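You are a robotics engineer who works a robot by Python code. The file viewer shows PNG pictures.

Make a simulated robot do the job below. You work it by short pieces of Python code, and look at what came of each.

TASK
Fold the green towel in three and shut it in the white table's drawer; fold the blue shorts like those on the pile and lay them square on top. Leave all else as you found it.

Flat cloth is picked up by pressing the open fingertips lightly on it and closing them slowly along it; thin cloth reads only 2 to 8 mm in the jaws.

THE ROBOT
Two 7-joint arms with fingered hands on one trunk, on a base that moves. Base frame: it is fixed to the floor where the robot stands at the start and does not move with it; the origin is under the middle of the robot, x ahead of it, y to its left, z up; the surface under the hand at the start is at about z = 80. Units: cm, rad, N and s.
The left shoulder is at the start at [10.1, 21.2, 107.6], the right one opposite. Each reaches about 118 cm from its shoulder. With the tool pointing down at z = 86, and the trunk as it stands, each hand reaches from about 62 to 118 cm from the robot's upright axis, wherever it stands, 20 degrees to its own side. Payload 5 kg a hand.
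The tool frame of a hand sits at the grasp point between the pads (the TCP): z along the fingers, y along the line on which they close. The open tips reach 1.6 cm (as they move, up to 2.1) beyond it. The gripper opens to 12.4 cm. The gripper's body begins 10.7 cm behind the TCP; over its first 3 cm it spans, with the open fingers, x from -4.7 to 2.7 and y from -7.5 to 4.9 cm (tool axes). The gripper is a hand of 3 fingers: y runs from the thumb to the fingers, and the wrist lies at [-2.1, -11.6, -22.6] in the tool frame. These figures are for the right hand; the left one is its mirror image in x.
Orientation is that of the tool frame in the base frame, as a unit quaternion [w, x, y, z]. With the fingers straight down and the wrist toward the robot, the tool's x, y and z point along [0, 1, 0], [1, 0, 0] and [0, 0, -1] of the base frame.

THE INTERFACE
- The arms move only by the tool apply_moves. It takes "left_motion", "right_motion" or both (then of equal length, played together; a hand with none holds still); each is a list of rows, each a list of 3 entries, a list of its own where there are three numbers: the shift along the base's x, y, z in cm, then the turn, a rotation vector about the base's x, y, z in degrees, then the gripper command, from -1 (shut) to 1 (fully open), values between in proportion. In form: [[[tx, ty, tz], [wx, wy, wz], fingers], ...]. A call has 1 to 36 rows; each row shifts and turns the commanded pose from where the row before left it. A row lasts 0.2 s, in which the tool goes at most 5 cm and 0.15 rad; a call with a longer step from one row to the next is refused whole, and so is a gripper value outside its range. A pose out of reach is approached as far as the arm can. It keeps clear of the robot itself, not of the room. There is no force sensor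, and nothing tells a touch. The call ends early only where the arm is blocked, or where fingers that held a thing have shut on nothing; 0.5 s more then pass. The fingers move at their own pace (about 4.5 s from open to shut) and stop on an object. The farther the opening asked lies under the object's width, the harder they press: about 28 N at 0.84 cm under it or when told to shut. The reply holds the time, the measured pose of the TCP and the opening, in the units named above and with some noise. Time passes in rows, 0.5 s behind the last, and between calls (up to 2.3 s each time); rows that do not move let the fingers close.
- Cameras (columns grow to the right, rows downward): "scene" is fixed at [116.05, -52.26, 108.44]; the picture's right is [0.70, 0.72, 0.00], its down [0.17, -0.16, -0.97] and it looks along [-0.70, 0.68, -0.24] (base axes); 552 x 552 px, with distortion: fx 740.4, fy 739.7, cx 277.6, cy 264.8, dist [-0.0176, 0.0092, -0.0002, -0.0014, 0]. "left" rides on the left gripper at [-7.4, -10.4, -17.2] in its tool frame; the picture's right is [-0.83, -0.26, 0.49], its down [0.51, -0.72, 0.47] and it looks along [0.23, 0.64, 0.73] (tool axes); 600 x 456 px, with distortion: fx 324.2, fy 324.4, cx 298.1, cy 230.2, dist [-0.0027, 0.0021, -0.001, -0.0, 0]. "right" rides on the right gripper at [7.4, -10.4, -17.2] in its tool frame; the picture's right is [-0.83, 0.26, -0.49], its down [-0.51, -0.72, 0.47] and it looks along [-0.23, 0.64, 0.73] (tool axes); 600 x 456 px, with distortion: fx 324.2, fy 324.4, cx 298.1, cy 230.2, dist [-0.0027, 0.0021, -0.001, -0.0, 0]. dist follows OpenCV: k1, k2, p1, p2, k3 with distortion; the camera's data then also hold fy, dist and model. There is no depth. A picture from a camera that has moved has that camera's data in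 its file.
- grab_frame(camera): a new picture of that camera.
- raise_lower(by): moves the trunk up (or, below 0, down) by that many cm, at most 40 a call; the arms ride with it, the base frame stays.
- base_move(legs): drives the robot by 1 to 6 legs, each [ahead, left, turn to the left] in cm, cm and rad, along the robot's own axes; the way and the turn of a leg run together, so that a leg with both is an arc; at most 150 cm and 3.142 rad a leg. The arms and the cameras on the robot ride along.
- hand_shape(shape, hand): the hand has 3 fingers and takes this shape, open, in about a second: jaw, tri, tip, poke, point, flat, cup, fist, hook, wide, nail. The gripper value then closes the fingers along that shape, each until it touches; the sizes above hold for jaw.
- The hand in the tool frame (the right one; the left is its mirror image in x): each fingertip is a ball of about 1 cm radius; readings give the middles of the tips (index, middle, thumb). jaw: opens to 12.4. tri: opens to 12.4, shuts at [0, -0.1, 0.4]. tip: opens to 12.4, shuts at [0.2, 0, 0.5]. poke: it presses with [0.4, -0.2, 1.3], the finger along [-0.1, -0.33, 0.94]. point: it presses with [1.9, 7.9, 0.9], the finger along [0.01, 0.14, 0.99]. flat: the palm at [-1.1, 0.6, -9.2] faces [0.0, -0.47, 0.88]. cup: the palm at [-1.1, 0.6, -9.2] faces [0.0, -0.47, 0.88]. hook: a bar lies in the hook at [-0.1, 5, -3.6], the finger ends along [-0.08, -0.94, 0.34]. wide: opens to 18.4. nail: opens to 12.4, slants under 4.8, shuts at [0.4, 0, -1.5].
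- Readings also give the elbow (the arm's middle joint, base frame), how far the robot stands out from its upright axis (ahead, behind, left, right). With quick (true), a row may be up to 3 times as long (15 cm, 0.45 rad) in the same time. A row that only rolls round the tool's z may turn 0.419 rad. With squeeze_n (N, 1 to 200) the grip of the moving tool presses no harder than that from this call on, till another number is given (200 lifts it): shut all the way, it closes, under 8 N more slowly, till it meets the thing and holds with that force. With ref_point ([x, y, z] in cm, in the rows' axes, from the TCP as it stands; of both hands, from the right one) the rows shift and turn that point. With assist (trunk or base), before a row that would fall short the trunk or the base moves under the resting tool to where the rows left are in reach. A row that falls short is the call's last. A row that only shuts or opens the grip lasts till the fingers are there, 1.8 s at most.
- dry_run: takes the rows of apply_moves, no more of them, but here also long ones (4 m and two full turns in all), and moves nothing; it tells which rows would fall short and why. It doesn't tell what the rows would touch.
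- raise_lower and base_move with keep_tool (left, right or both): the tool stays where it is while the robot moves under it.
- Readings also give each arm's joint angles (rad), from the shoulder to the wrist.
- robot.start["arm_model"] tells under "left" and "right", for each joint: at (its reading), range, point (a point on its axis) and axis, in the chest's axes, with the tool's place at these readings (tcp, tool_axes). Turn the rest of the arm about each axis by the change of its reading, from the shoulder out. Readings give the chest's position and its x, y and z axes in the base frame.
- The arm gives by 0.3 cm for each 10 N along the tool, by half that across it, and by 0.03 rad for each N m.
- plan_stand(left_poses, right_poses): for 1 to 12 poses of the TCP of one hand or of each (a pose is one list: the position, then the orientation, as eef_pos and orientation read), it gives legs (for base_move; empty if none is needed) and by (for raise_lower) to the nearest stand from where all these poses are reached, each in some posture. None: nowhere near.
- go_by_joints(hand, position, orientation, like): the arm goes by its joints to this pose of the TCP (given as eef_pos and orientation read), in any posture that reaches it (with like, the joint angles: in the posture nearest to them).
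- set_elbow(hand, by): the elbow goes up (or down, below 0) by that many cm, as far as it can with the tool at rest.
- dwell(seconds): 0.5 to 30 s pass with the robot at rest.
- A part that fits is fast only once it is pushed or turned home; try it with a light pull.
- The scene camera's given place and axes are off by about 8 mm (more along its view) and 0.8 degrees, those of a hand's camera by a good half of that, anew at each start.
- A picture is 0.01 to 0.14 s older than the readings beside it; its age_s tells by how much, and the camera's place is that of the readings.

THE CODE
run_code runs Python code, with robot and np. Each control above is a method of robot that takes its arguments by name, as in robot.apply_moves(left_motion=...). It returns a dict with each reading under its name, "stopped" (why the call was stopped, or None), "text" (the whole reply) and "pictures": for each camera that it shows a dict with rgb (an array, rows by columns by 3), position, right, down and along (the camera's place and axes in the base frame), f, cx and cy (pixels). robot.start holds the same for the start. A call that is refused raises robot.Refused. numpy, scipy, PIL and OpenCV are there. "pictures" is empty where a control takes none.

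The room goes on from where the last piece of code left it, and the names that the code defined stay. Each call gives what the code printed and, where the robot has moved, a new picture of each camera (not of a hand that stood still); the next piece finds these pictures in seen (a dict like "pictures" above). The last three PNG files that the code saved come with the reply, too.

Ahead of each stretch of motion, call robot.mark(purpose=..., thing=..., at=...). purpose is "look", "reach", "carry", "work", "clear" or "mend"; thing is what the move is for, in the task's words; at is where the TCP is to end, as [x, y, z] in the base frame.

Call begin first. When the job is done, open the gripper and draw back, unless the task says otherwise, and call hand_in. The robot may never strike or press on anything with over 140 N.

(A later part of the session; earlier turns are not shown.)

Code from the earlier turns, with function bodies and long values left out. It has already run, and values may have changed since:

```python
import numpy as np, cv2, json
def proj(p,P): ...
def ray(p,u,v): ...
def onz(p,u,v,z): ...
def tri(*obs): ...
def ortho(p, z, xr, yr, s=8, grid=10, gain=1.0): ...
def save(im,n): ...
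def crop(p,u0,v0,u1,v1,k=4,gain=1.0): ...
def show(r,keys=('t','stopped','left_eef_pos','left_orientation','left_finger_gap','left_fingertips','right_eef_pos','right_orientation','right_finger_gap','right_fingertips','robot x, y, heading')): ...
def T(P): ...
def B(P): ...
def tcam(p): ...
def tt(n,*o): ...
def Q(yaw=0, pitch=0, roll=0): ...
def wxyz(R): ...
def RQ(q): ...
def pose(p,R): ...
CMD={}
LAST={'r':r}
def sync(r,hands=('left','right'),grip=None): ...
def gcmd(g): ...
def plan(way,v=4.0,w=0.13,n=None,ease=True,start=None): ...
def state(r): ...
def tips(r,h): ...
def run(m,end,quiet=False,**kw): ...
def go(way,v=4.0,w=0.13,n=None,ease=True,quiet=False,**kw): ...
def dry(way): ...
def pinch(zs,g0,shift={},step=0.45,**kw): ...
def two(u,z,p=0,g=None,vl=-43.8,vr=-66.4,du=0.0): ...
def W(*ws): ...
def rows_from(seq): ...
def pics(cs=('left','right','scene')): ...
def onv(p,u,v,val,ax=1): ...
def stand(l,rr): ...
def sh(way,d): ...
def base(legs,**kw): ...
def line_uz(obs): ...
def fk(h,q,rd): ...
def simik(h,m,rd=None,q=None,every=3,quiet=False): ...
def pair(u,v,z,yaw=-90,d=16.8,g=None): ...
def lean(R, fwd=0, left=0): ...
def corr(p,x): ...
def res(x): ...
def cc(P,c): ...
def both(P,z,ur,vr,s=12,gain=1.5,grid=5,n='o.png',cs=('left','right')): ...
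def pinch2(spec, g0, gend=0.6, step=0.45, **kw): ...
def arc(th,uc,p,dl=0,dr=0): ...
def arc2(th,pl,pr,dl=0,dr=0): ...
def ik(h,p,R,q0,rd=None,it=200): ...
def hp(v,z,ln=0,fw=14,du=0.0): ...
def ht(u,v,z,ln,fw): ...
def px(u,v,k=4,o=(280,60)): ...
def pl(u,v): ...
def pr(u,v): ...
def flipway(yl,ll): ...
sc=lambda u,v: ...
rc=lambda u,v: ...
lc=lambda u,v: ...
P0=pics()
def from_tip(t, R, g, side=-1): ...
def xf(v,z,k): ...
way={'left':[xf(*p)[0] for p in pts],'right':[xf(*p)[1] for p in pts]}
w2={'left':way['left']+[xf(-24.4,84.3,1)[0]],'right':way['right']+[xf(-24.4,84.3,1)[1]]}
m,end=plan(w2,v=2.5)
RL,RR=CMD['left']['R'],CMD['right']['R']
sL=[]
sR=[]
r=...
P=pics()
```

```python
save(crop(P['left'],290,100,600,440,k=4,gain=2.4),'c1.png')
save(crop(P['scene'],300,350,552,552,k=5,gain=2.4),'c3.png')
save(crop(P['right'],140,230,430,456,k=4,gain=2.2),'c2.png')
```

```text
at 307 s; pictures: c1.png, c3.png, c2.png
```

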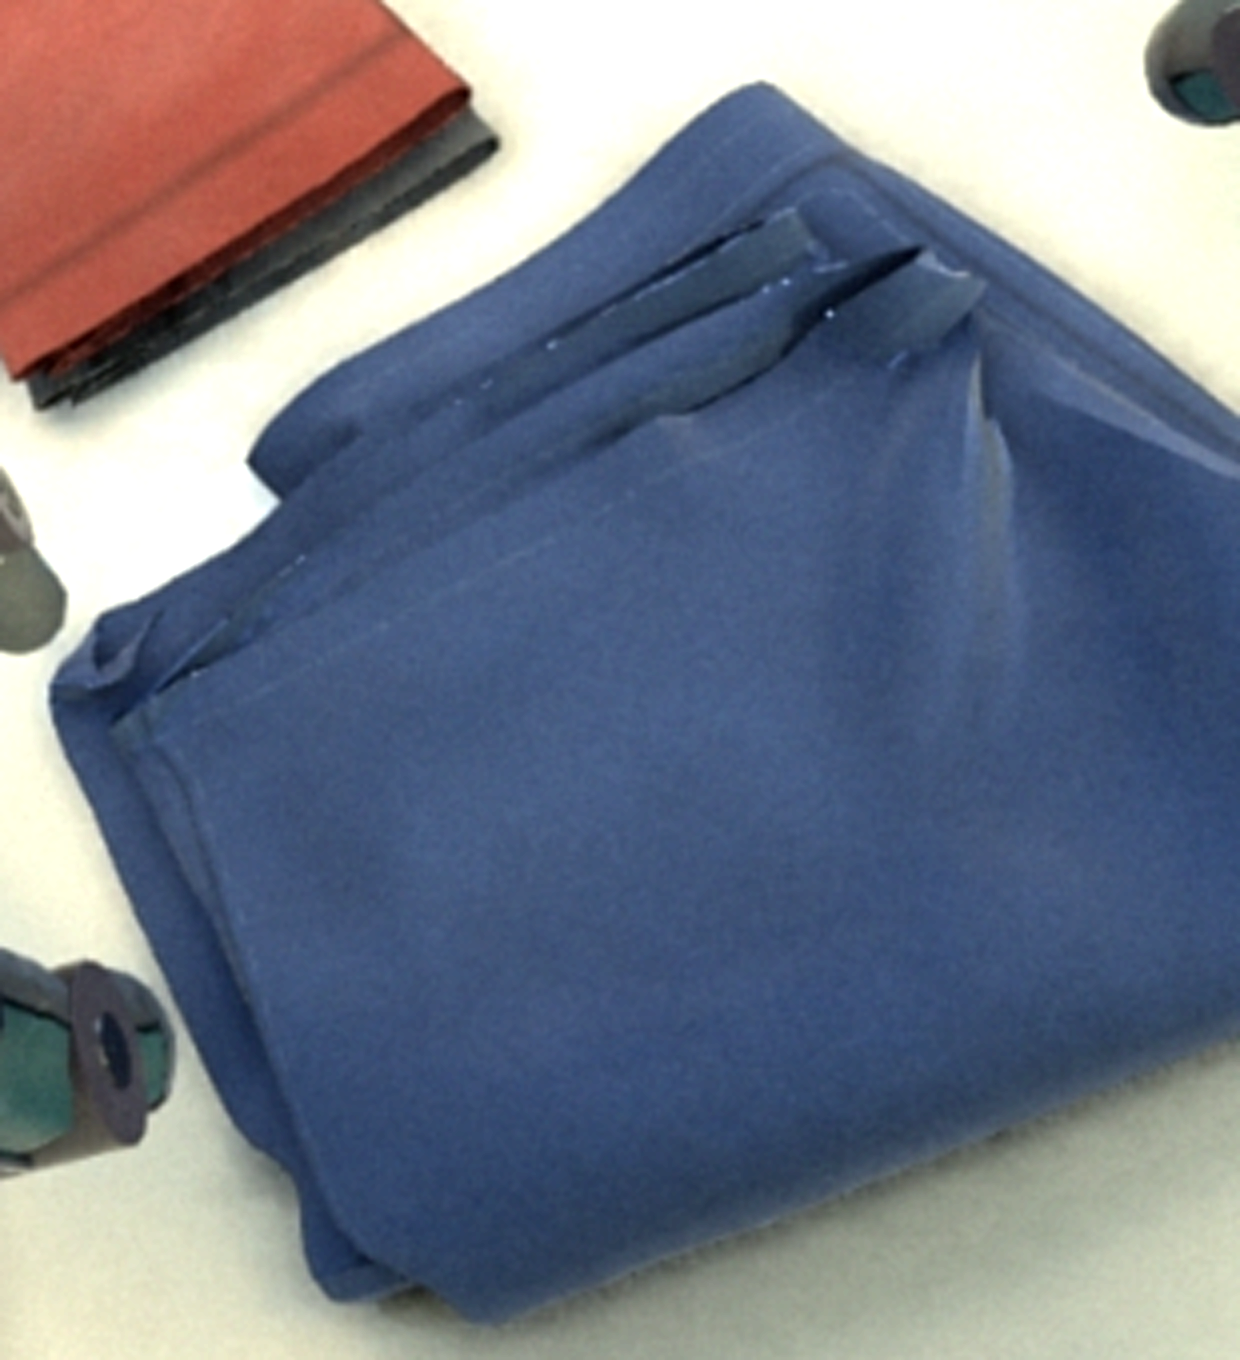

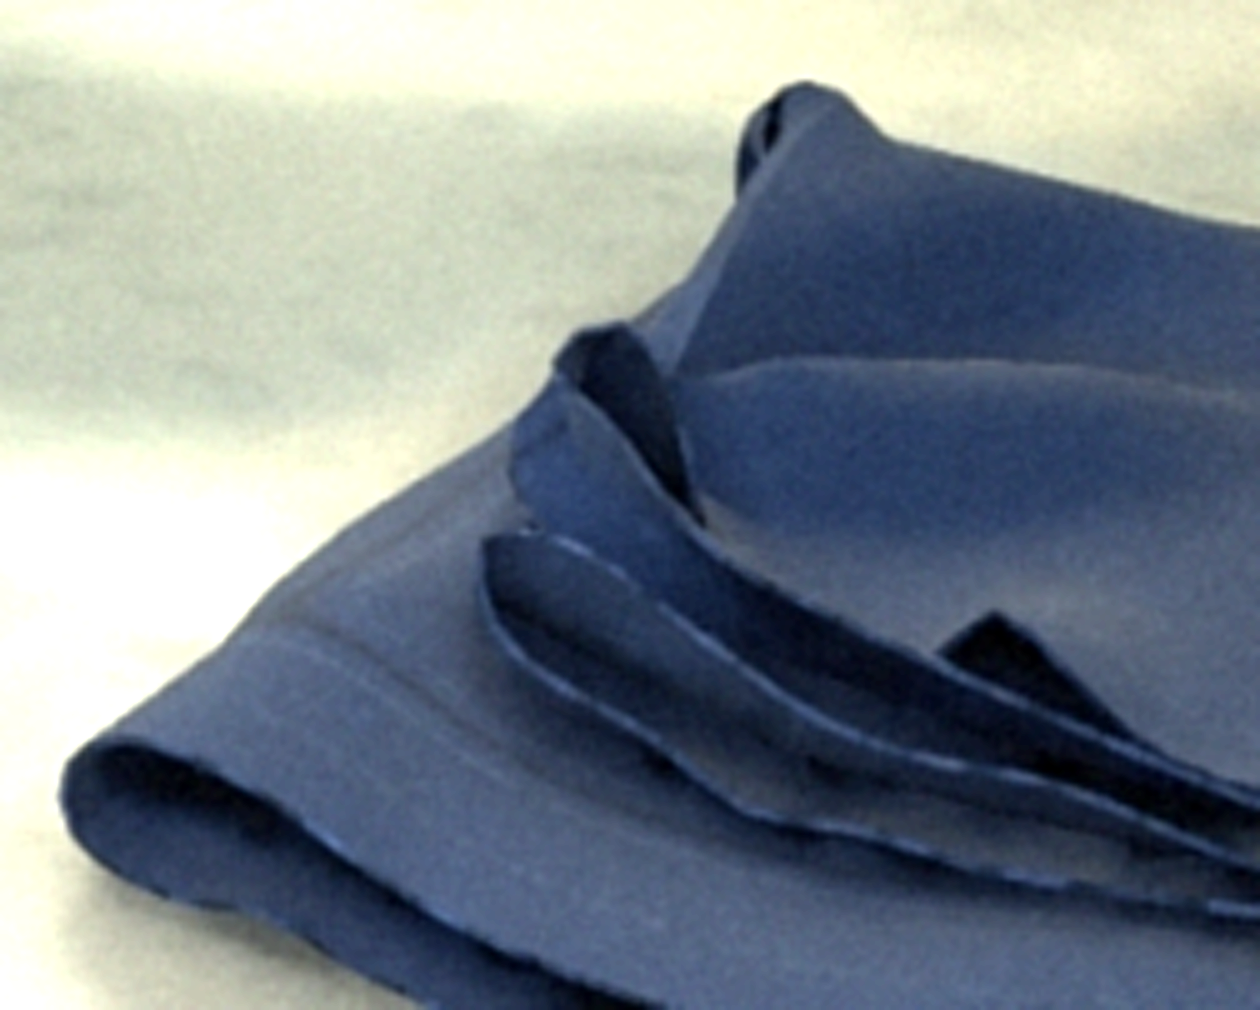

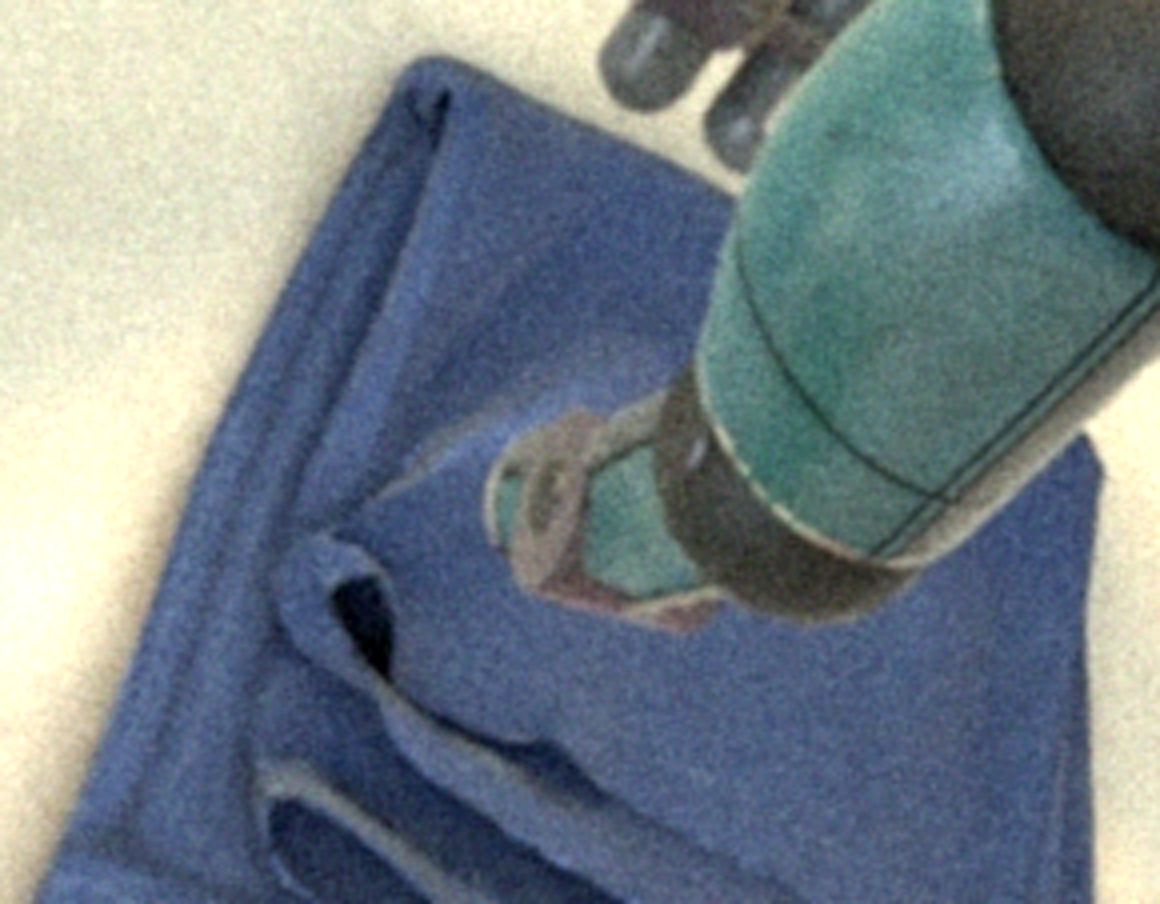

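```python
L=cc(P,'left');Rr=cc(P,'right');S=cc(P,'scene');L0=cc(P0,'left')
save(crop(P0['left'],130,0,600,160,k=3,gain=2.0),'c1.png')
save(crop(P['left'],140,0,440,210,k=4,gain=2.0),'c2.png')
for q in [(411,430),(450,416),(520,390),(599,357)]: print(q,[onz(L,*q,z).round(1).tolist() for z in (80.5,81.3)])
for q in [(250,243),(280,257),(320,275)]: print('R',q,[onz(Rr,*q,z).round(1).tolist() for z in (82,83)])
print(tri((S,461,367),(Rr,247,246)))
```

```text
(411, 430) [[105.2, -6.9, 80.5], [105.0, -6.8, 81.3]]
(450, 416) [[101.5, -6.7, 80.5], [101.4, -6.6, 81.3]]
(520, 390) [[95.4, -6.5, 80.5], [95.5, -6.5, 81.3]]
(599, 357) [[89.1, -6.6, 80.5], [89.3, -6.5, 81.3]]
R (250, 243) [[80.3, -7.9, 82.0], [80.2, -8.5, 83.0]]
R (280, 257) [[84.6, -7.4, 82.0], [84.3, -8.1, 83.0]]
R (320, 275) [[90.7, -6.6, 82.0], [90.3, -7.4, 83.0]]
(array([80.35665648, -8.91511139, 83.20677837]), [0.48, 0.48])
at 307 s; pictures: c1.png, c2.png
```

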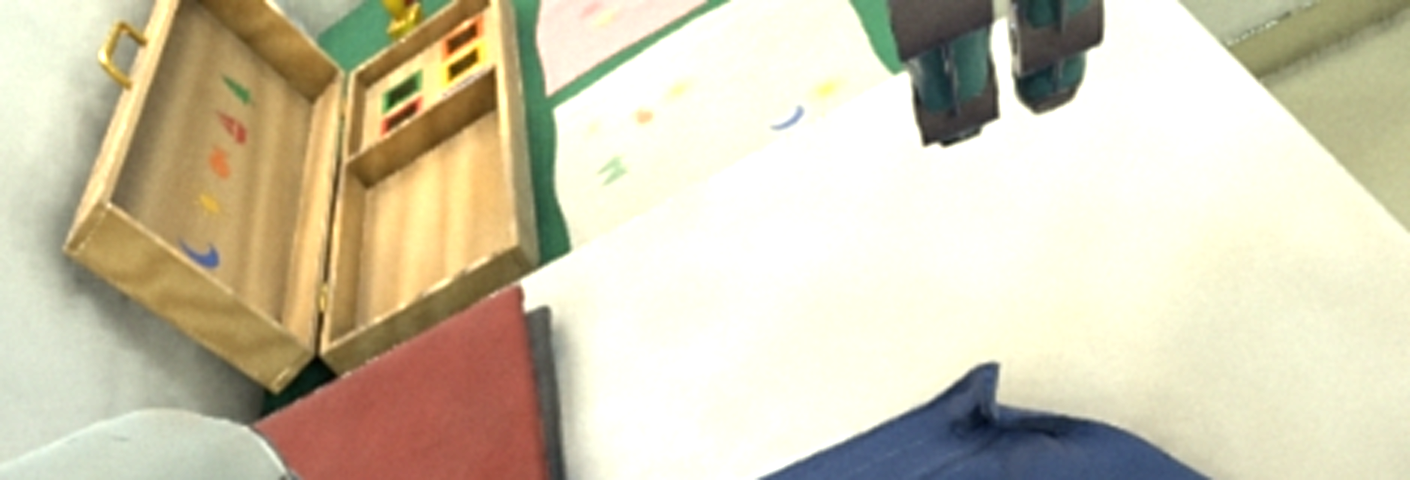

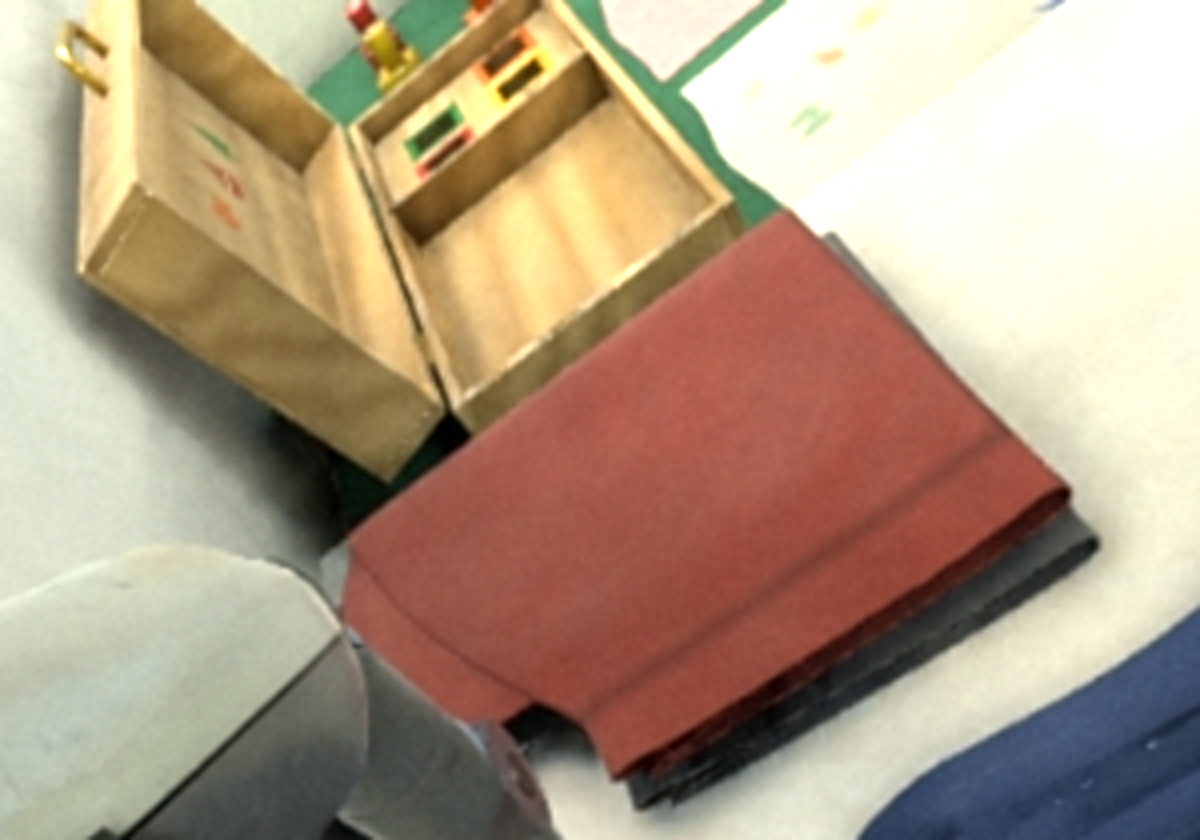

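```python
a=lambda u,v:(130+u/3,v/3); b=lambda u,v:(140+u/4,v/4)
for nm,(p,q) in dict(lidin=(a(105,203),b(138,183)),lidout=(a(67,247),b(79,272)),hinge=(a(317,355),b(445,410)),boxnear=(a(517,247),b(728,200)),pileNR=(a(520,287),b(785,211))).items():
    X,e=tri((L0,*p),(L,*q));print(nm,X.round(1),e)
for nm,q in dict(NR=b(785,211),NL=b(1070,490),FL=b(613,777),FR=b(350,540)).items(): print(nm,[onz(L,*q,z).round(1).tolist() for z in (82.2,82.8)])
RLc=lean(Q(-90),8,0);RRc=lean(Q(90),8,0)
way={'left':[((104,-8.7,89),RLc,6.9),((104,-8.7,85.2),None,None)],'right':[((83.8,-9.6,89),RRc,6.9),((83.8,-9.6,85.4),None,None)]}
m,end=plan(way,v=3.0); print(len(m['left_motion']),robot.dry_run(**m)['text'][:100])
for h in('left','right'):
    q=simik(h,m,quiet=True); print(h,q.round(2),fk(h,q,LAST['r'])[2][[3,4,5]].round(0).tolist())
```

```text
lidin [113.1 -75.3  98.4] [0.22, 0.22]
lidout [118.5 -75.9  97.2] [0.1, 0.1]
hinge [108.3 -75.3  80.4] [0.11, 0.11]
boxnear [ 89.3 -74.6  80.5] [0.11, 0.11]
pileNR [ 88.2 -65.5  82.8] [0.07, 0.07]
NR [[88.0, -66.9, 82.2], [88.2, -65.8, 82.8]]
NL [[87.6, -39.2, 82.2], [87.8, -38.6, 82.8]]
FL [[106.7, -39.8, 82.2], [106.5, -39.1, 82.8]]
FR [[115.3, -66.7, 82.2], [114.9, -65.6, 82.8]]
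8 every row is in reach
left fingertips at the last pose, as now bent (base frame): [[103.9, 5.2, 84.6
left [ 1.95  0.67 -1.14  1.44  1.74 -1.29 -0.93] [[68.0, 28.0, 99.0], [80.0, 22.0, 101.0], [103.0, 3.0, 108.0]]
right [ 2.21  0.56 -1.56  1.96  1.57 -0.92 -0.22] [[71.0, -64.0, 108.0], [77.0, -51.0, 108.0], [83.0, -21.0, 108.0]]
at 307 s; pictures: scene
```

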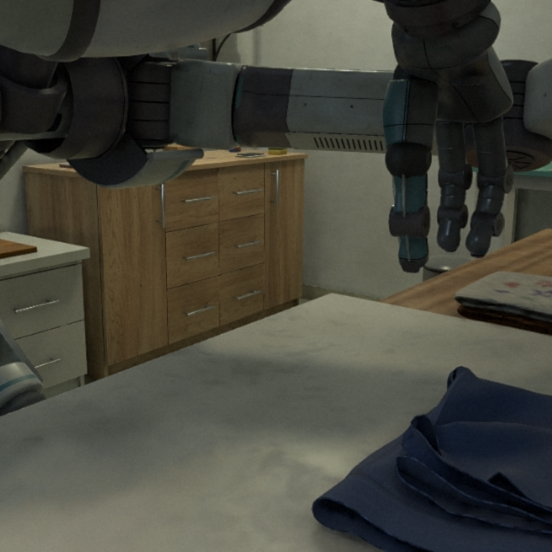

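```python
robot.mark(purpose='reach',thing='blue shorts',at=[float(x) for x in B(np.array([104,-8.7,81.6]))])
way={'left':[((104,-8.7,89),RLc,6.9),((104,-8.7,82.6),None,None)],'right':[((83.8,-9.6,89),RRc,6.9),((83.8,-9.6,82.9),None,None)]}
r=go(way,v=2.6)
P=pics()
save(crop(P['left'],200,130,600,456,k=3,gain=2.4),'c1.png')
save(crop(P['right'],130,200,480,456,k=3,gain=2.2),'c2.png')
both(P,81.3,(76,114),(-20,2),s=18,gain=2.0,n='o.png')
```

```text
t 309.7 stopped None base [ 19.12 -19.86] 0.169 chest [ 27.46 -20.36 108.6 ]
  left [103.99  -8.65  82.6 ] err [-0.01  0.05  0.  ] rot err [-0.2  0.2 -0. ] gap 6.75 tips [[103.22, -12.98, 82.03], [105.65, -13.07, 82.4], [104.03, -4.07, 82.16]] elbow [67.24 28.04 97.61]
  right [83.77 -9.49 82.9 ] err [-0.03  0.11  0.  ] rot err [ 0.1  0.2 -0.1] gap 6.72 tips [[82.91, -5.04, 82.26], [85.42, -5.07, 82.66], [83.74, -14.11, 82.57]] elbow [ 71.45 -64.02 105.91]
at 310 s; pictures: scene, right, left, c1.png, c2.png, o.png
```

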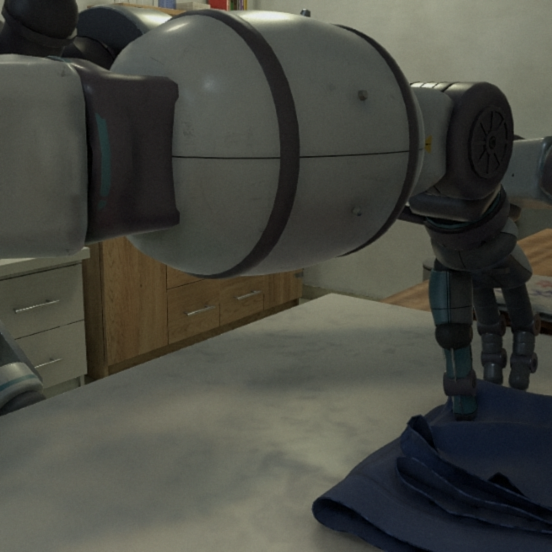

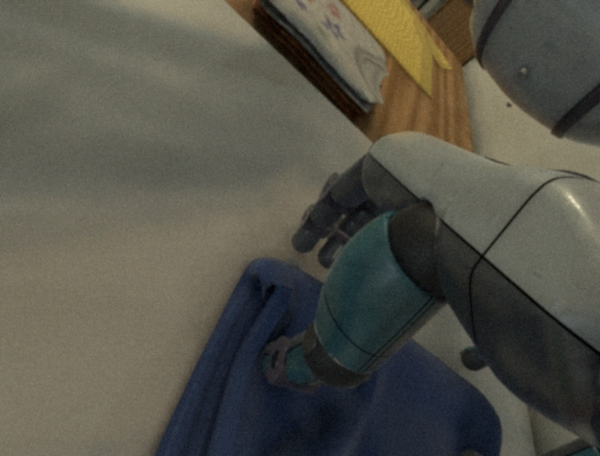

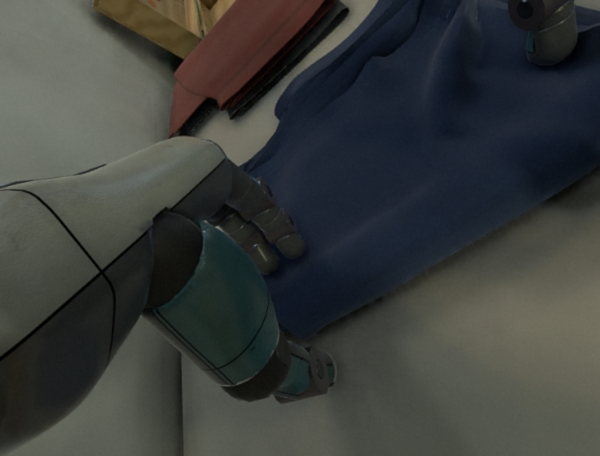

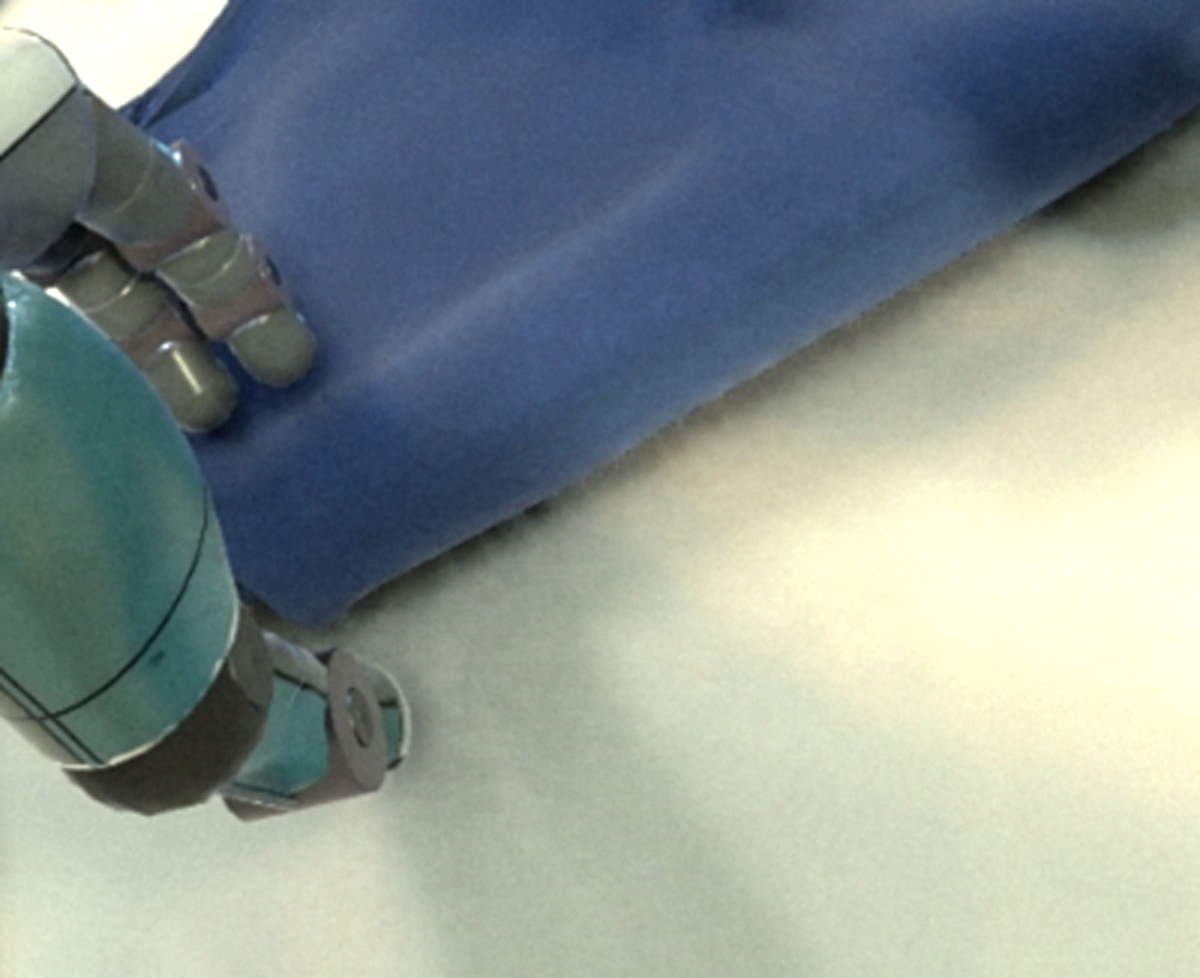

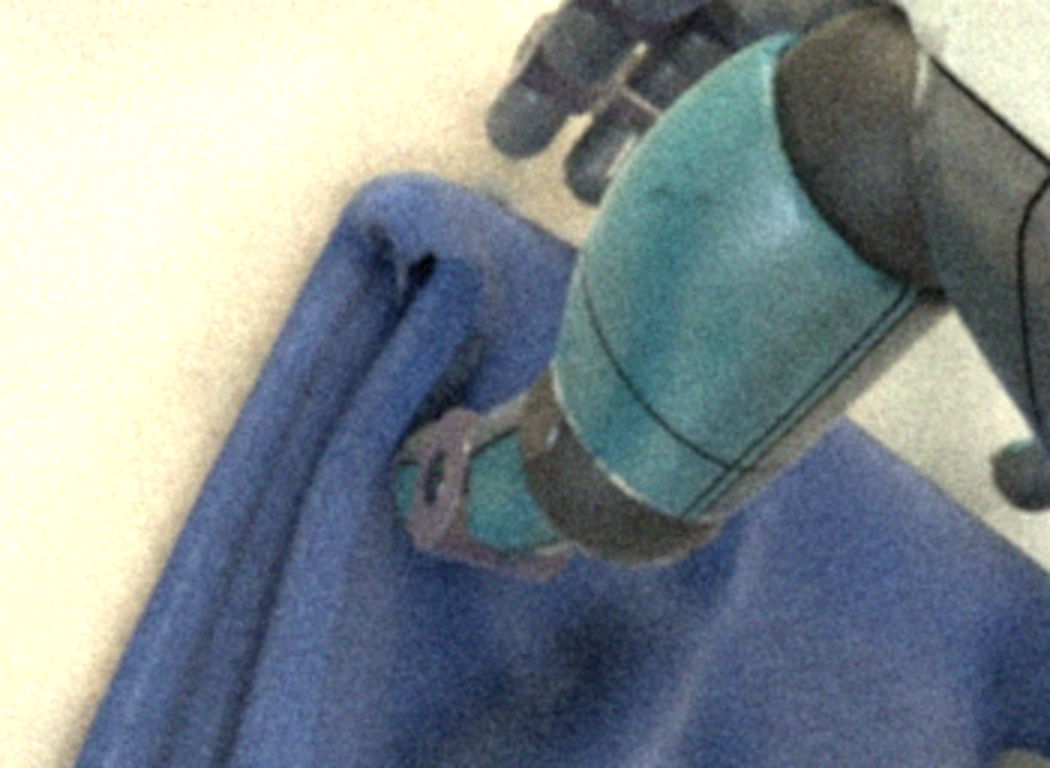

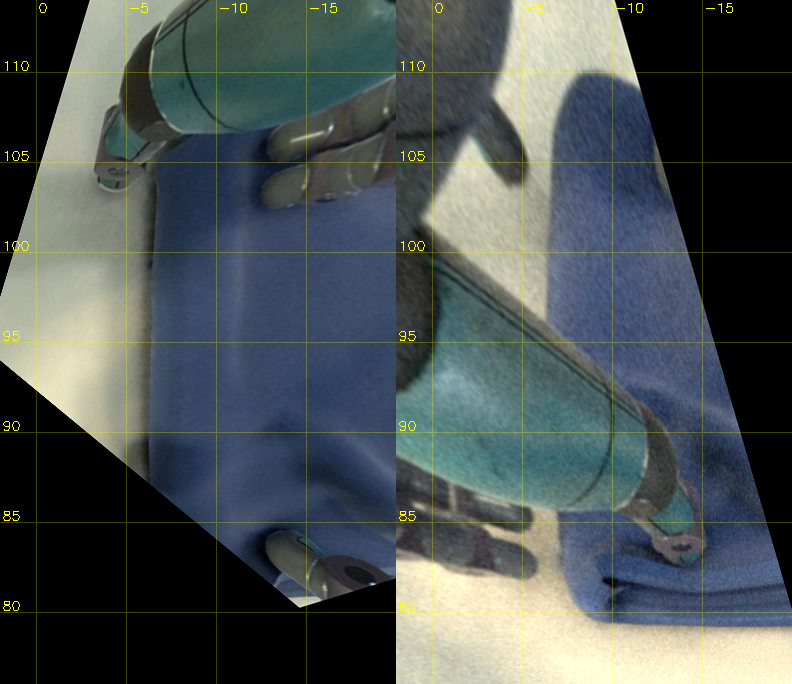

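```python
g0=6.9
gs=[g0,g0,g0]+list(np.arange(g0-0.45,1.6,-0.45));ge=gs+list(np.linspace(gs[-1],1.0,4)[1:]);gs=gs+[0,0,0]
sL=[];sR=[]
for i,(g,e) in enumerate(zip(gs,ge)):
    up=[0.5,0.1][i] if i<2 else 0
    ln=np.interp(e,[1.0,2.5,6.9],[-5,-3,-1.5]);R_=lean(Q(-90),8,ln)
    sL.append((from_tip((104.05,-13.2,81.2+up),R_,e,+1),R_,g))
    R2=lean(Q(90),8,0.5)
    sR.append((from_tip((83.85,-14.15,81.42+up),R2,e,-1),R2,g))
r=run(*rows_from({'left':sL,'right':sR}))
pl_,pr_=CMD['left']['p'],CMD['right']['p']
r=go({'left':[(pl_+[0,-1.0,7],RLc,None)],'right':[(pr_+[0,-0.6,6.8],RRc,None)]},v=1.4)
P=pics()
save(crop(P['left'],200,60,600,456,k=3,gain=2.4),'c1.png')
save(crop(P['right'],130,200,480,456,k=3,gain=2.2),'c2.png')
save(crop(P['scene'],300,280,552,552,k=4,gain=2.4),'c3.png')
```

```text
t 313.6 stopped None base [ 19.12 -19.86] 0.169 chest [ 27.28 -20.34 108.75]
  left [103.95 -11.5   81.99] err [-0.06  0.12  0.53] rot err [-0.1 -0.2  0.3] gap 1.39 tips [[103.18, -12.95, 81.77], [105.47, -12.83, 82.03], [103.94, -10.48, 81.62]] elbow [67.4  27.14 95.8 ]
  right [ 83.73 -12.36  82.32] err [-0.06  0.24  0.49] rot err [ 0.2 -0.5 -0.2] gap 1.65 tips [[83.02, -10.71, 81.9], [85.44, -10.59, 82.16], [83.68, -13.27, 82.33]] elbow [ 69.88 -66.56 105.4 ]
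t 315.5 stopped None base [ 19.12 -19.86] 0.169 chest [ 27.46 -20.37 108.65]
  left [104.   -12.56  88.5 ] err [-0.01  0.06  0.04] rot err [-0.2 -0.   0.1] gap 0.99 tips [[103.43, -13.99, 88.0], [105.51, -13.8, 88.4], [103.98, -11.52, 88.22]] elbow [ 69.32  25.78 100.09]
  right [ 83.76 -13.16  88.67] err [-0.03  0.04  0.04] rot err [ 0.1  0.2 -0.1] gap 1.45 tips [[83.03, -11.68, 88.14], [85.27, -11.5, 88.48], [83.64, -14.13, 88.53]] elbow [ 69.71 -67.05 108.5 ]
at 316 s; pictures: scene, right, left, c1.png, c2.png, c3.png
```

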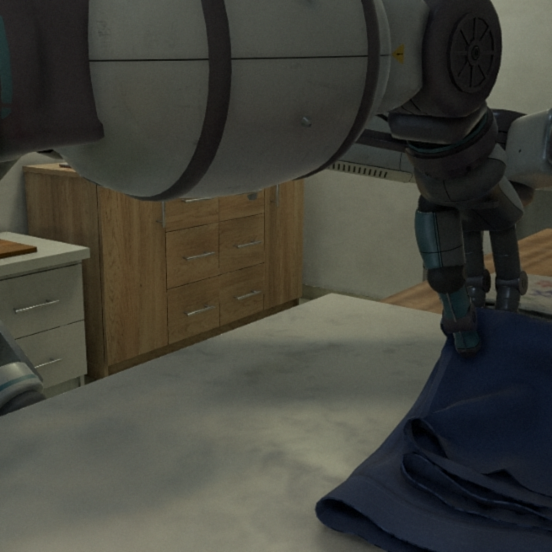

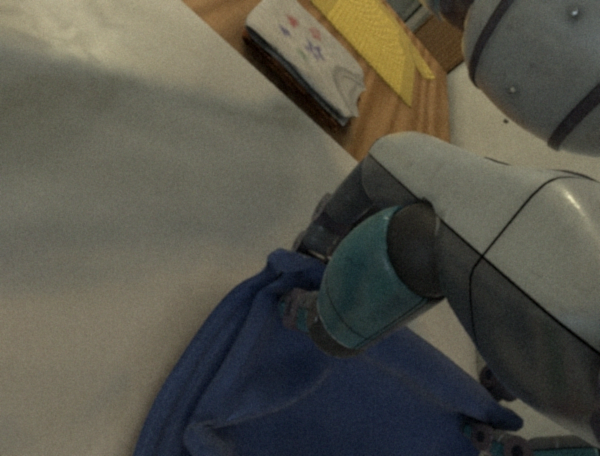

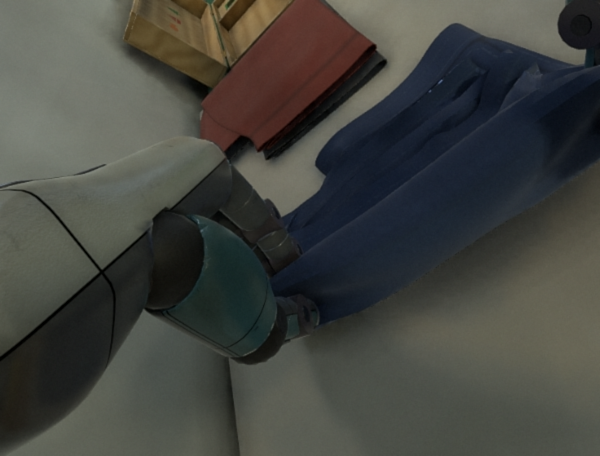

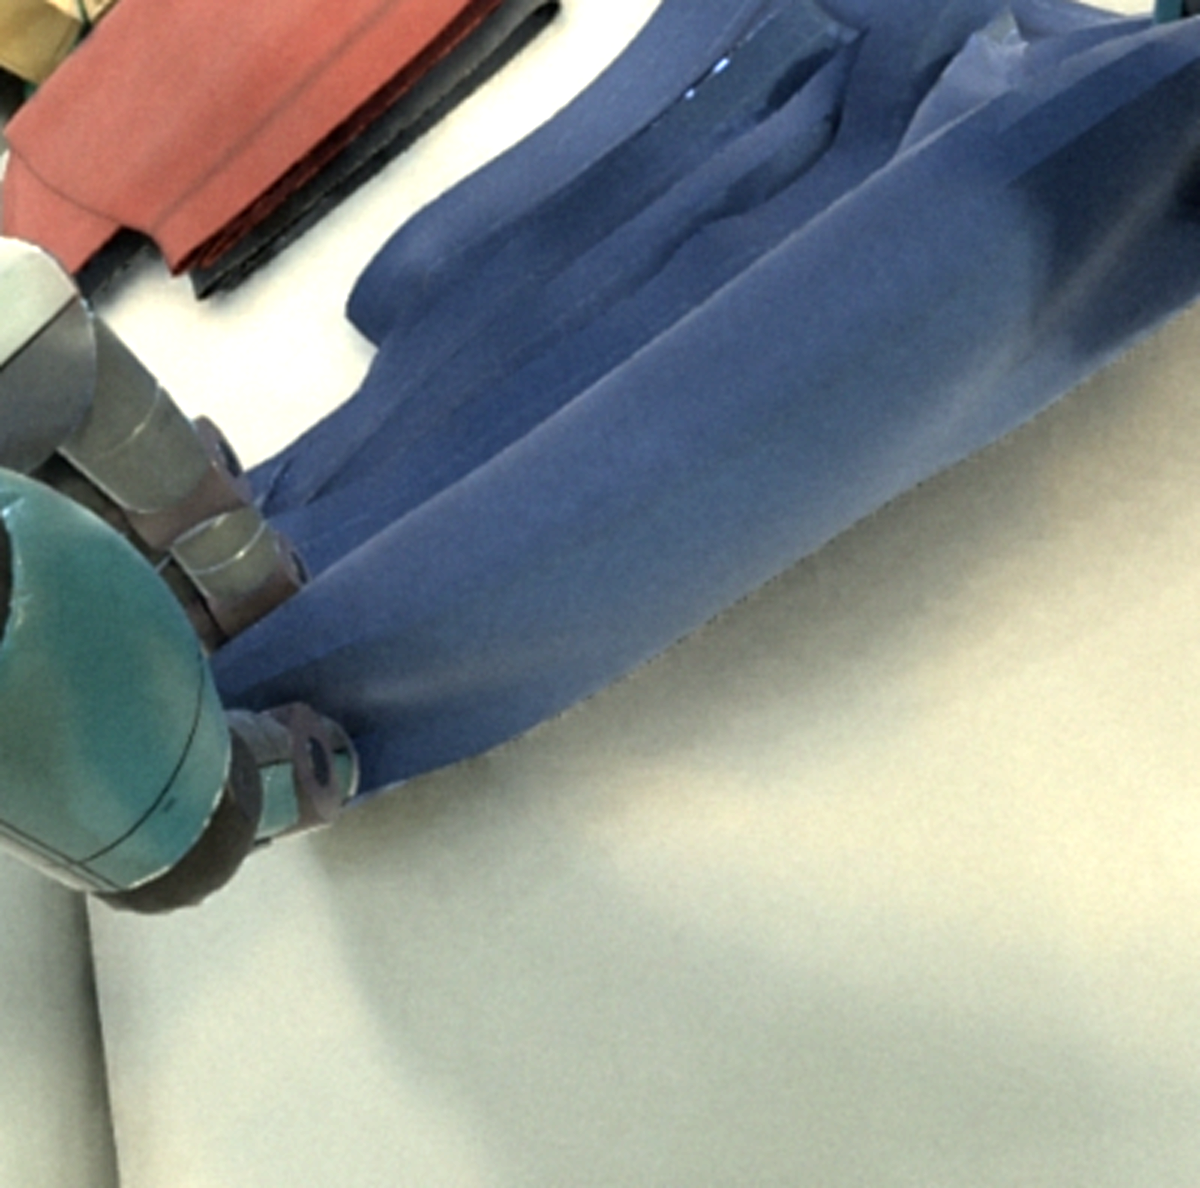

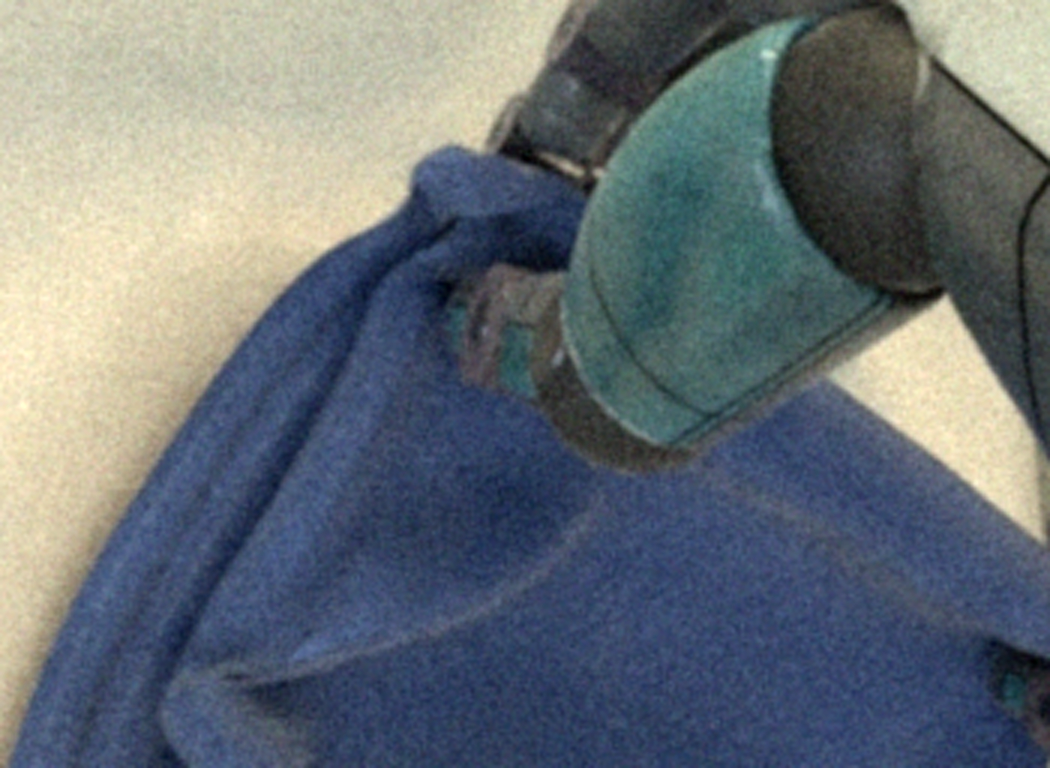

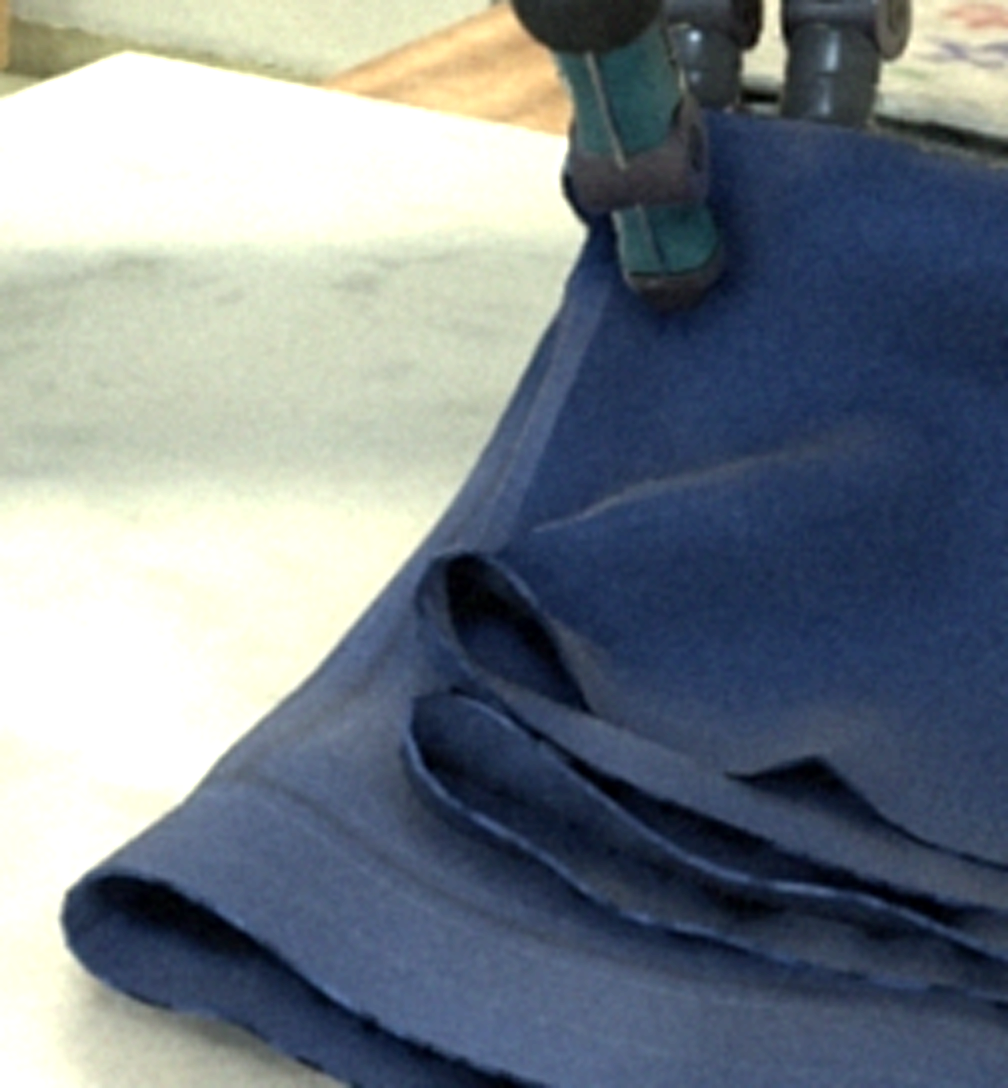

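```python
robot.mark(purpose='carry',thing='blue shorts',at=[float(x) for x in B(np.array([110.9,-61.5,86.5]))])
pl_,pr_=CMD['left']['p'].copy(),CMD['right']['p'].copy()
dLR=pr_-pl_;print(dLR)
def pair(u,v,z,ln=0):
    p=np.array([u,v,z],float)
    return (p,lean(RLc,0,ln),None),(p+dLR,lean(RRc,0,ln),None)
def pway(pts): 
    ps=[pair(*p) for p in pts]; return {'left':[a for a,b in ps],'right':[b for a,b in ps]}
way=pway([(104,-20,96.5),(104.3,-27,104.5),(107,-30,109)])
m,end=plan(way,v=2.2); print(len(m['left_motion']),robot.dry_run(**m)['text'][:100])
r=run(m,end)
P=pics()
```

```text
[-20.22089328  -0.58251371   0.16866342]
16 every row is in reach
left fingertips at the last pose, as now bent (base frame): [[110.1, -12.8, 10
t 319.9 stopped None base [ 19.12 -19.86] 0.169 chest [ 27.41 -20.35 108.88]
  left [106.97 -29.94 108.99] err [-0.03  0.06 -0.01] rot err [-0.  -0.3  0.2] gap 0.66 tips [[106.02, -31.26, 108.32], [108.57, -31.15, 108.81], [106.83, -28.82, 108.72]] elbow [ 75.93   8.9  113.49]
  right [ 86.67 -30.48 109.21] err [-0.11  0.11  0.04] rot err [-0.1  0.1 -0. ] gap 1.43 tips [[85.94, -29.0, 108.67], [88.17, -28.82, 109.01], [86.54, -31.45, 109.07]] elbow [ 61.83 -75.64 115.59]
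at 320 s; pictures: scene, right, left
```

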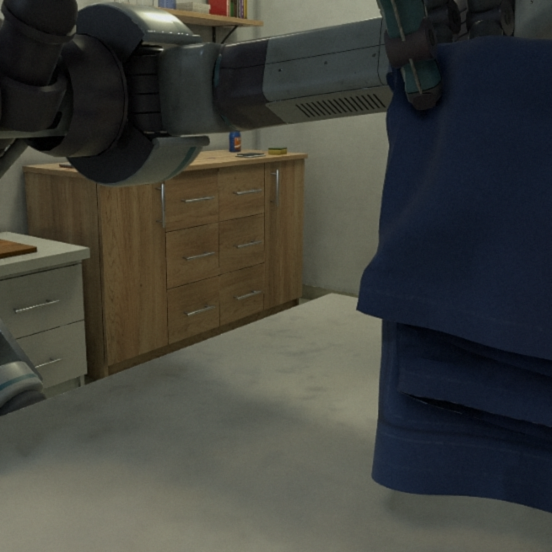

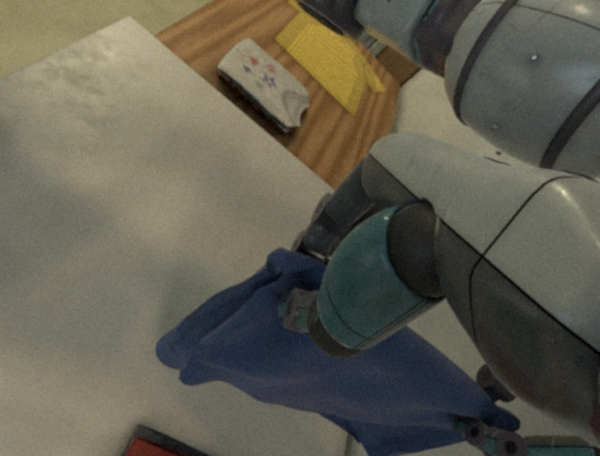

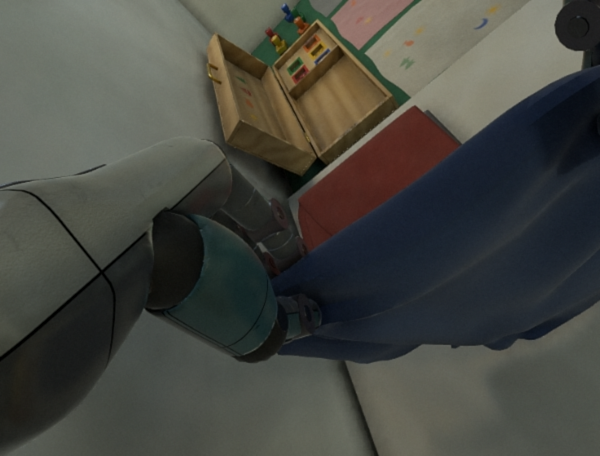

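```python
L=cc(P,'left');Rr=cc(P,'right');S=cc(P,'scene')
save(crop(P['scene'],330,0,552,552,k=2,gain=2.6),'c3.png')
save(crop(P['right'],130,230,540,456,k=3,gain=2.2),'c2.png')
save(crop(P['left'],260,200,600,400,k=4,gain=2.6),'c1.png')
print('waist near corner',tri((S,373,479),(Rr,157,348)))
print('outer hem near corner',tri((S,357,309),(Rr,183,381)))
for nm,q in dict(waist=(373,479),w2=(430,495),w3=(500,499),w4=(550,512),hem1=(357,309),hem1b=(450,335),hem1c=(550,360),hem2=(400,393),hem2b=(550,426),top=(470,38)).items():
    print(nm,[onv(S,*q,v).round(1).tolist() for v in (-29,-30.5,-32)])
```

```text
waist near corner (array([ 84.39098066, -31.7388638 ,  83.70355226]), [0.07, 0.07])
outer hem near corner (array([ 85.32054057, -35.97040497,  96.27310937]), [0.09, 0.09])
waist [[83.0, -29.0, 82.0], [83.8, -30.5, 83.0], [84.6, -32.0, 83.9]]
w2 [[87.2, -29.0, 82.3], [87.9, -30.5, 83.2], [88.5, -32.0, 84.1]]
w3 [[91.8, -29.0, 83.6], [92.3, -30.5, 84.5], [92.8, -32.0, 85.4]]
w4 [[94.9, -29.0, 83.8], [95.2, -30.5, 84.7], [95.6, -32.0, 85.5]]
hem1 [[81.4, -29.0, 93.9], [82.2, -30.5, 94.5], [83.1, -32.0, 95.0]]
hem1b [[88.0, -29.0, 93.4], [88.6, -30.5, 94.0], [89.2, -32.0, 94.5]]
hem1c [[94.1, -29.0, 93.1], [94.5, -30.5, 93.7], [94.9, -32.0, 94.2]]
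hem2 [[84.8, -29.0, 88.8], [85.5, -30.5, 89.5], [86.3, -32.0, 90.2]]
hem2b [[94.4, -29.0, 89.2], [94.8, -30.5, 89.9], [95.2, -32.0, 90.5]]
top [[88.2, -29.0, 110.9], [88.9, -30.5, 110.8], [89.5, -32.0, 110.7]]
at 320 s; pictures: c3.png, c2.png, c1.png
```

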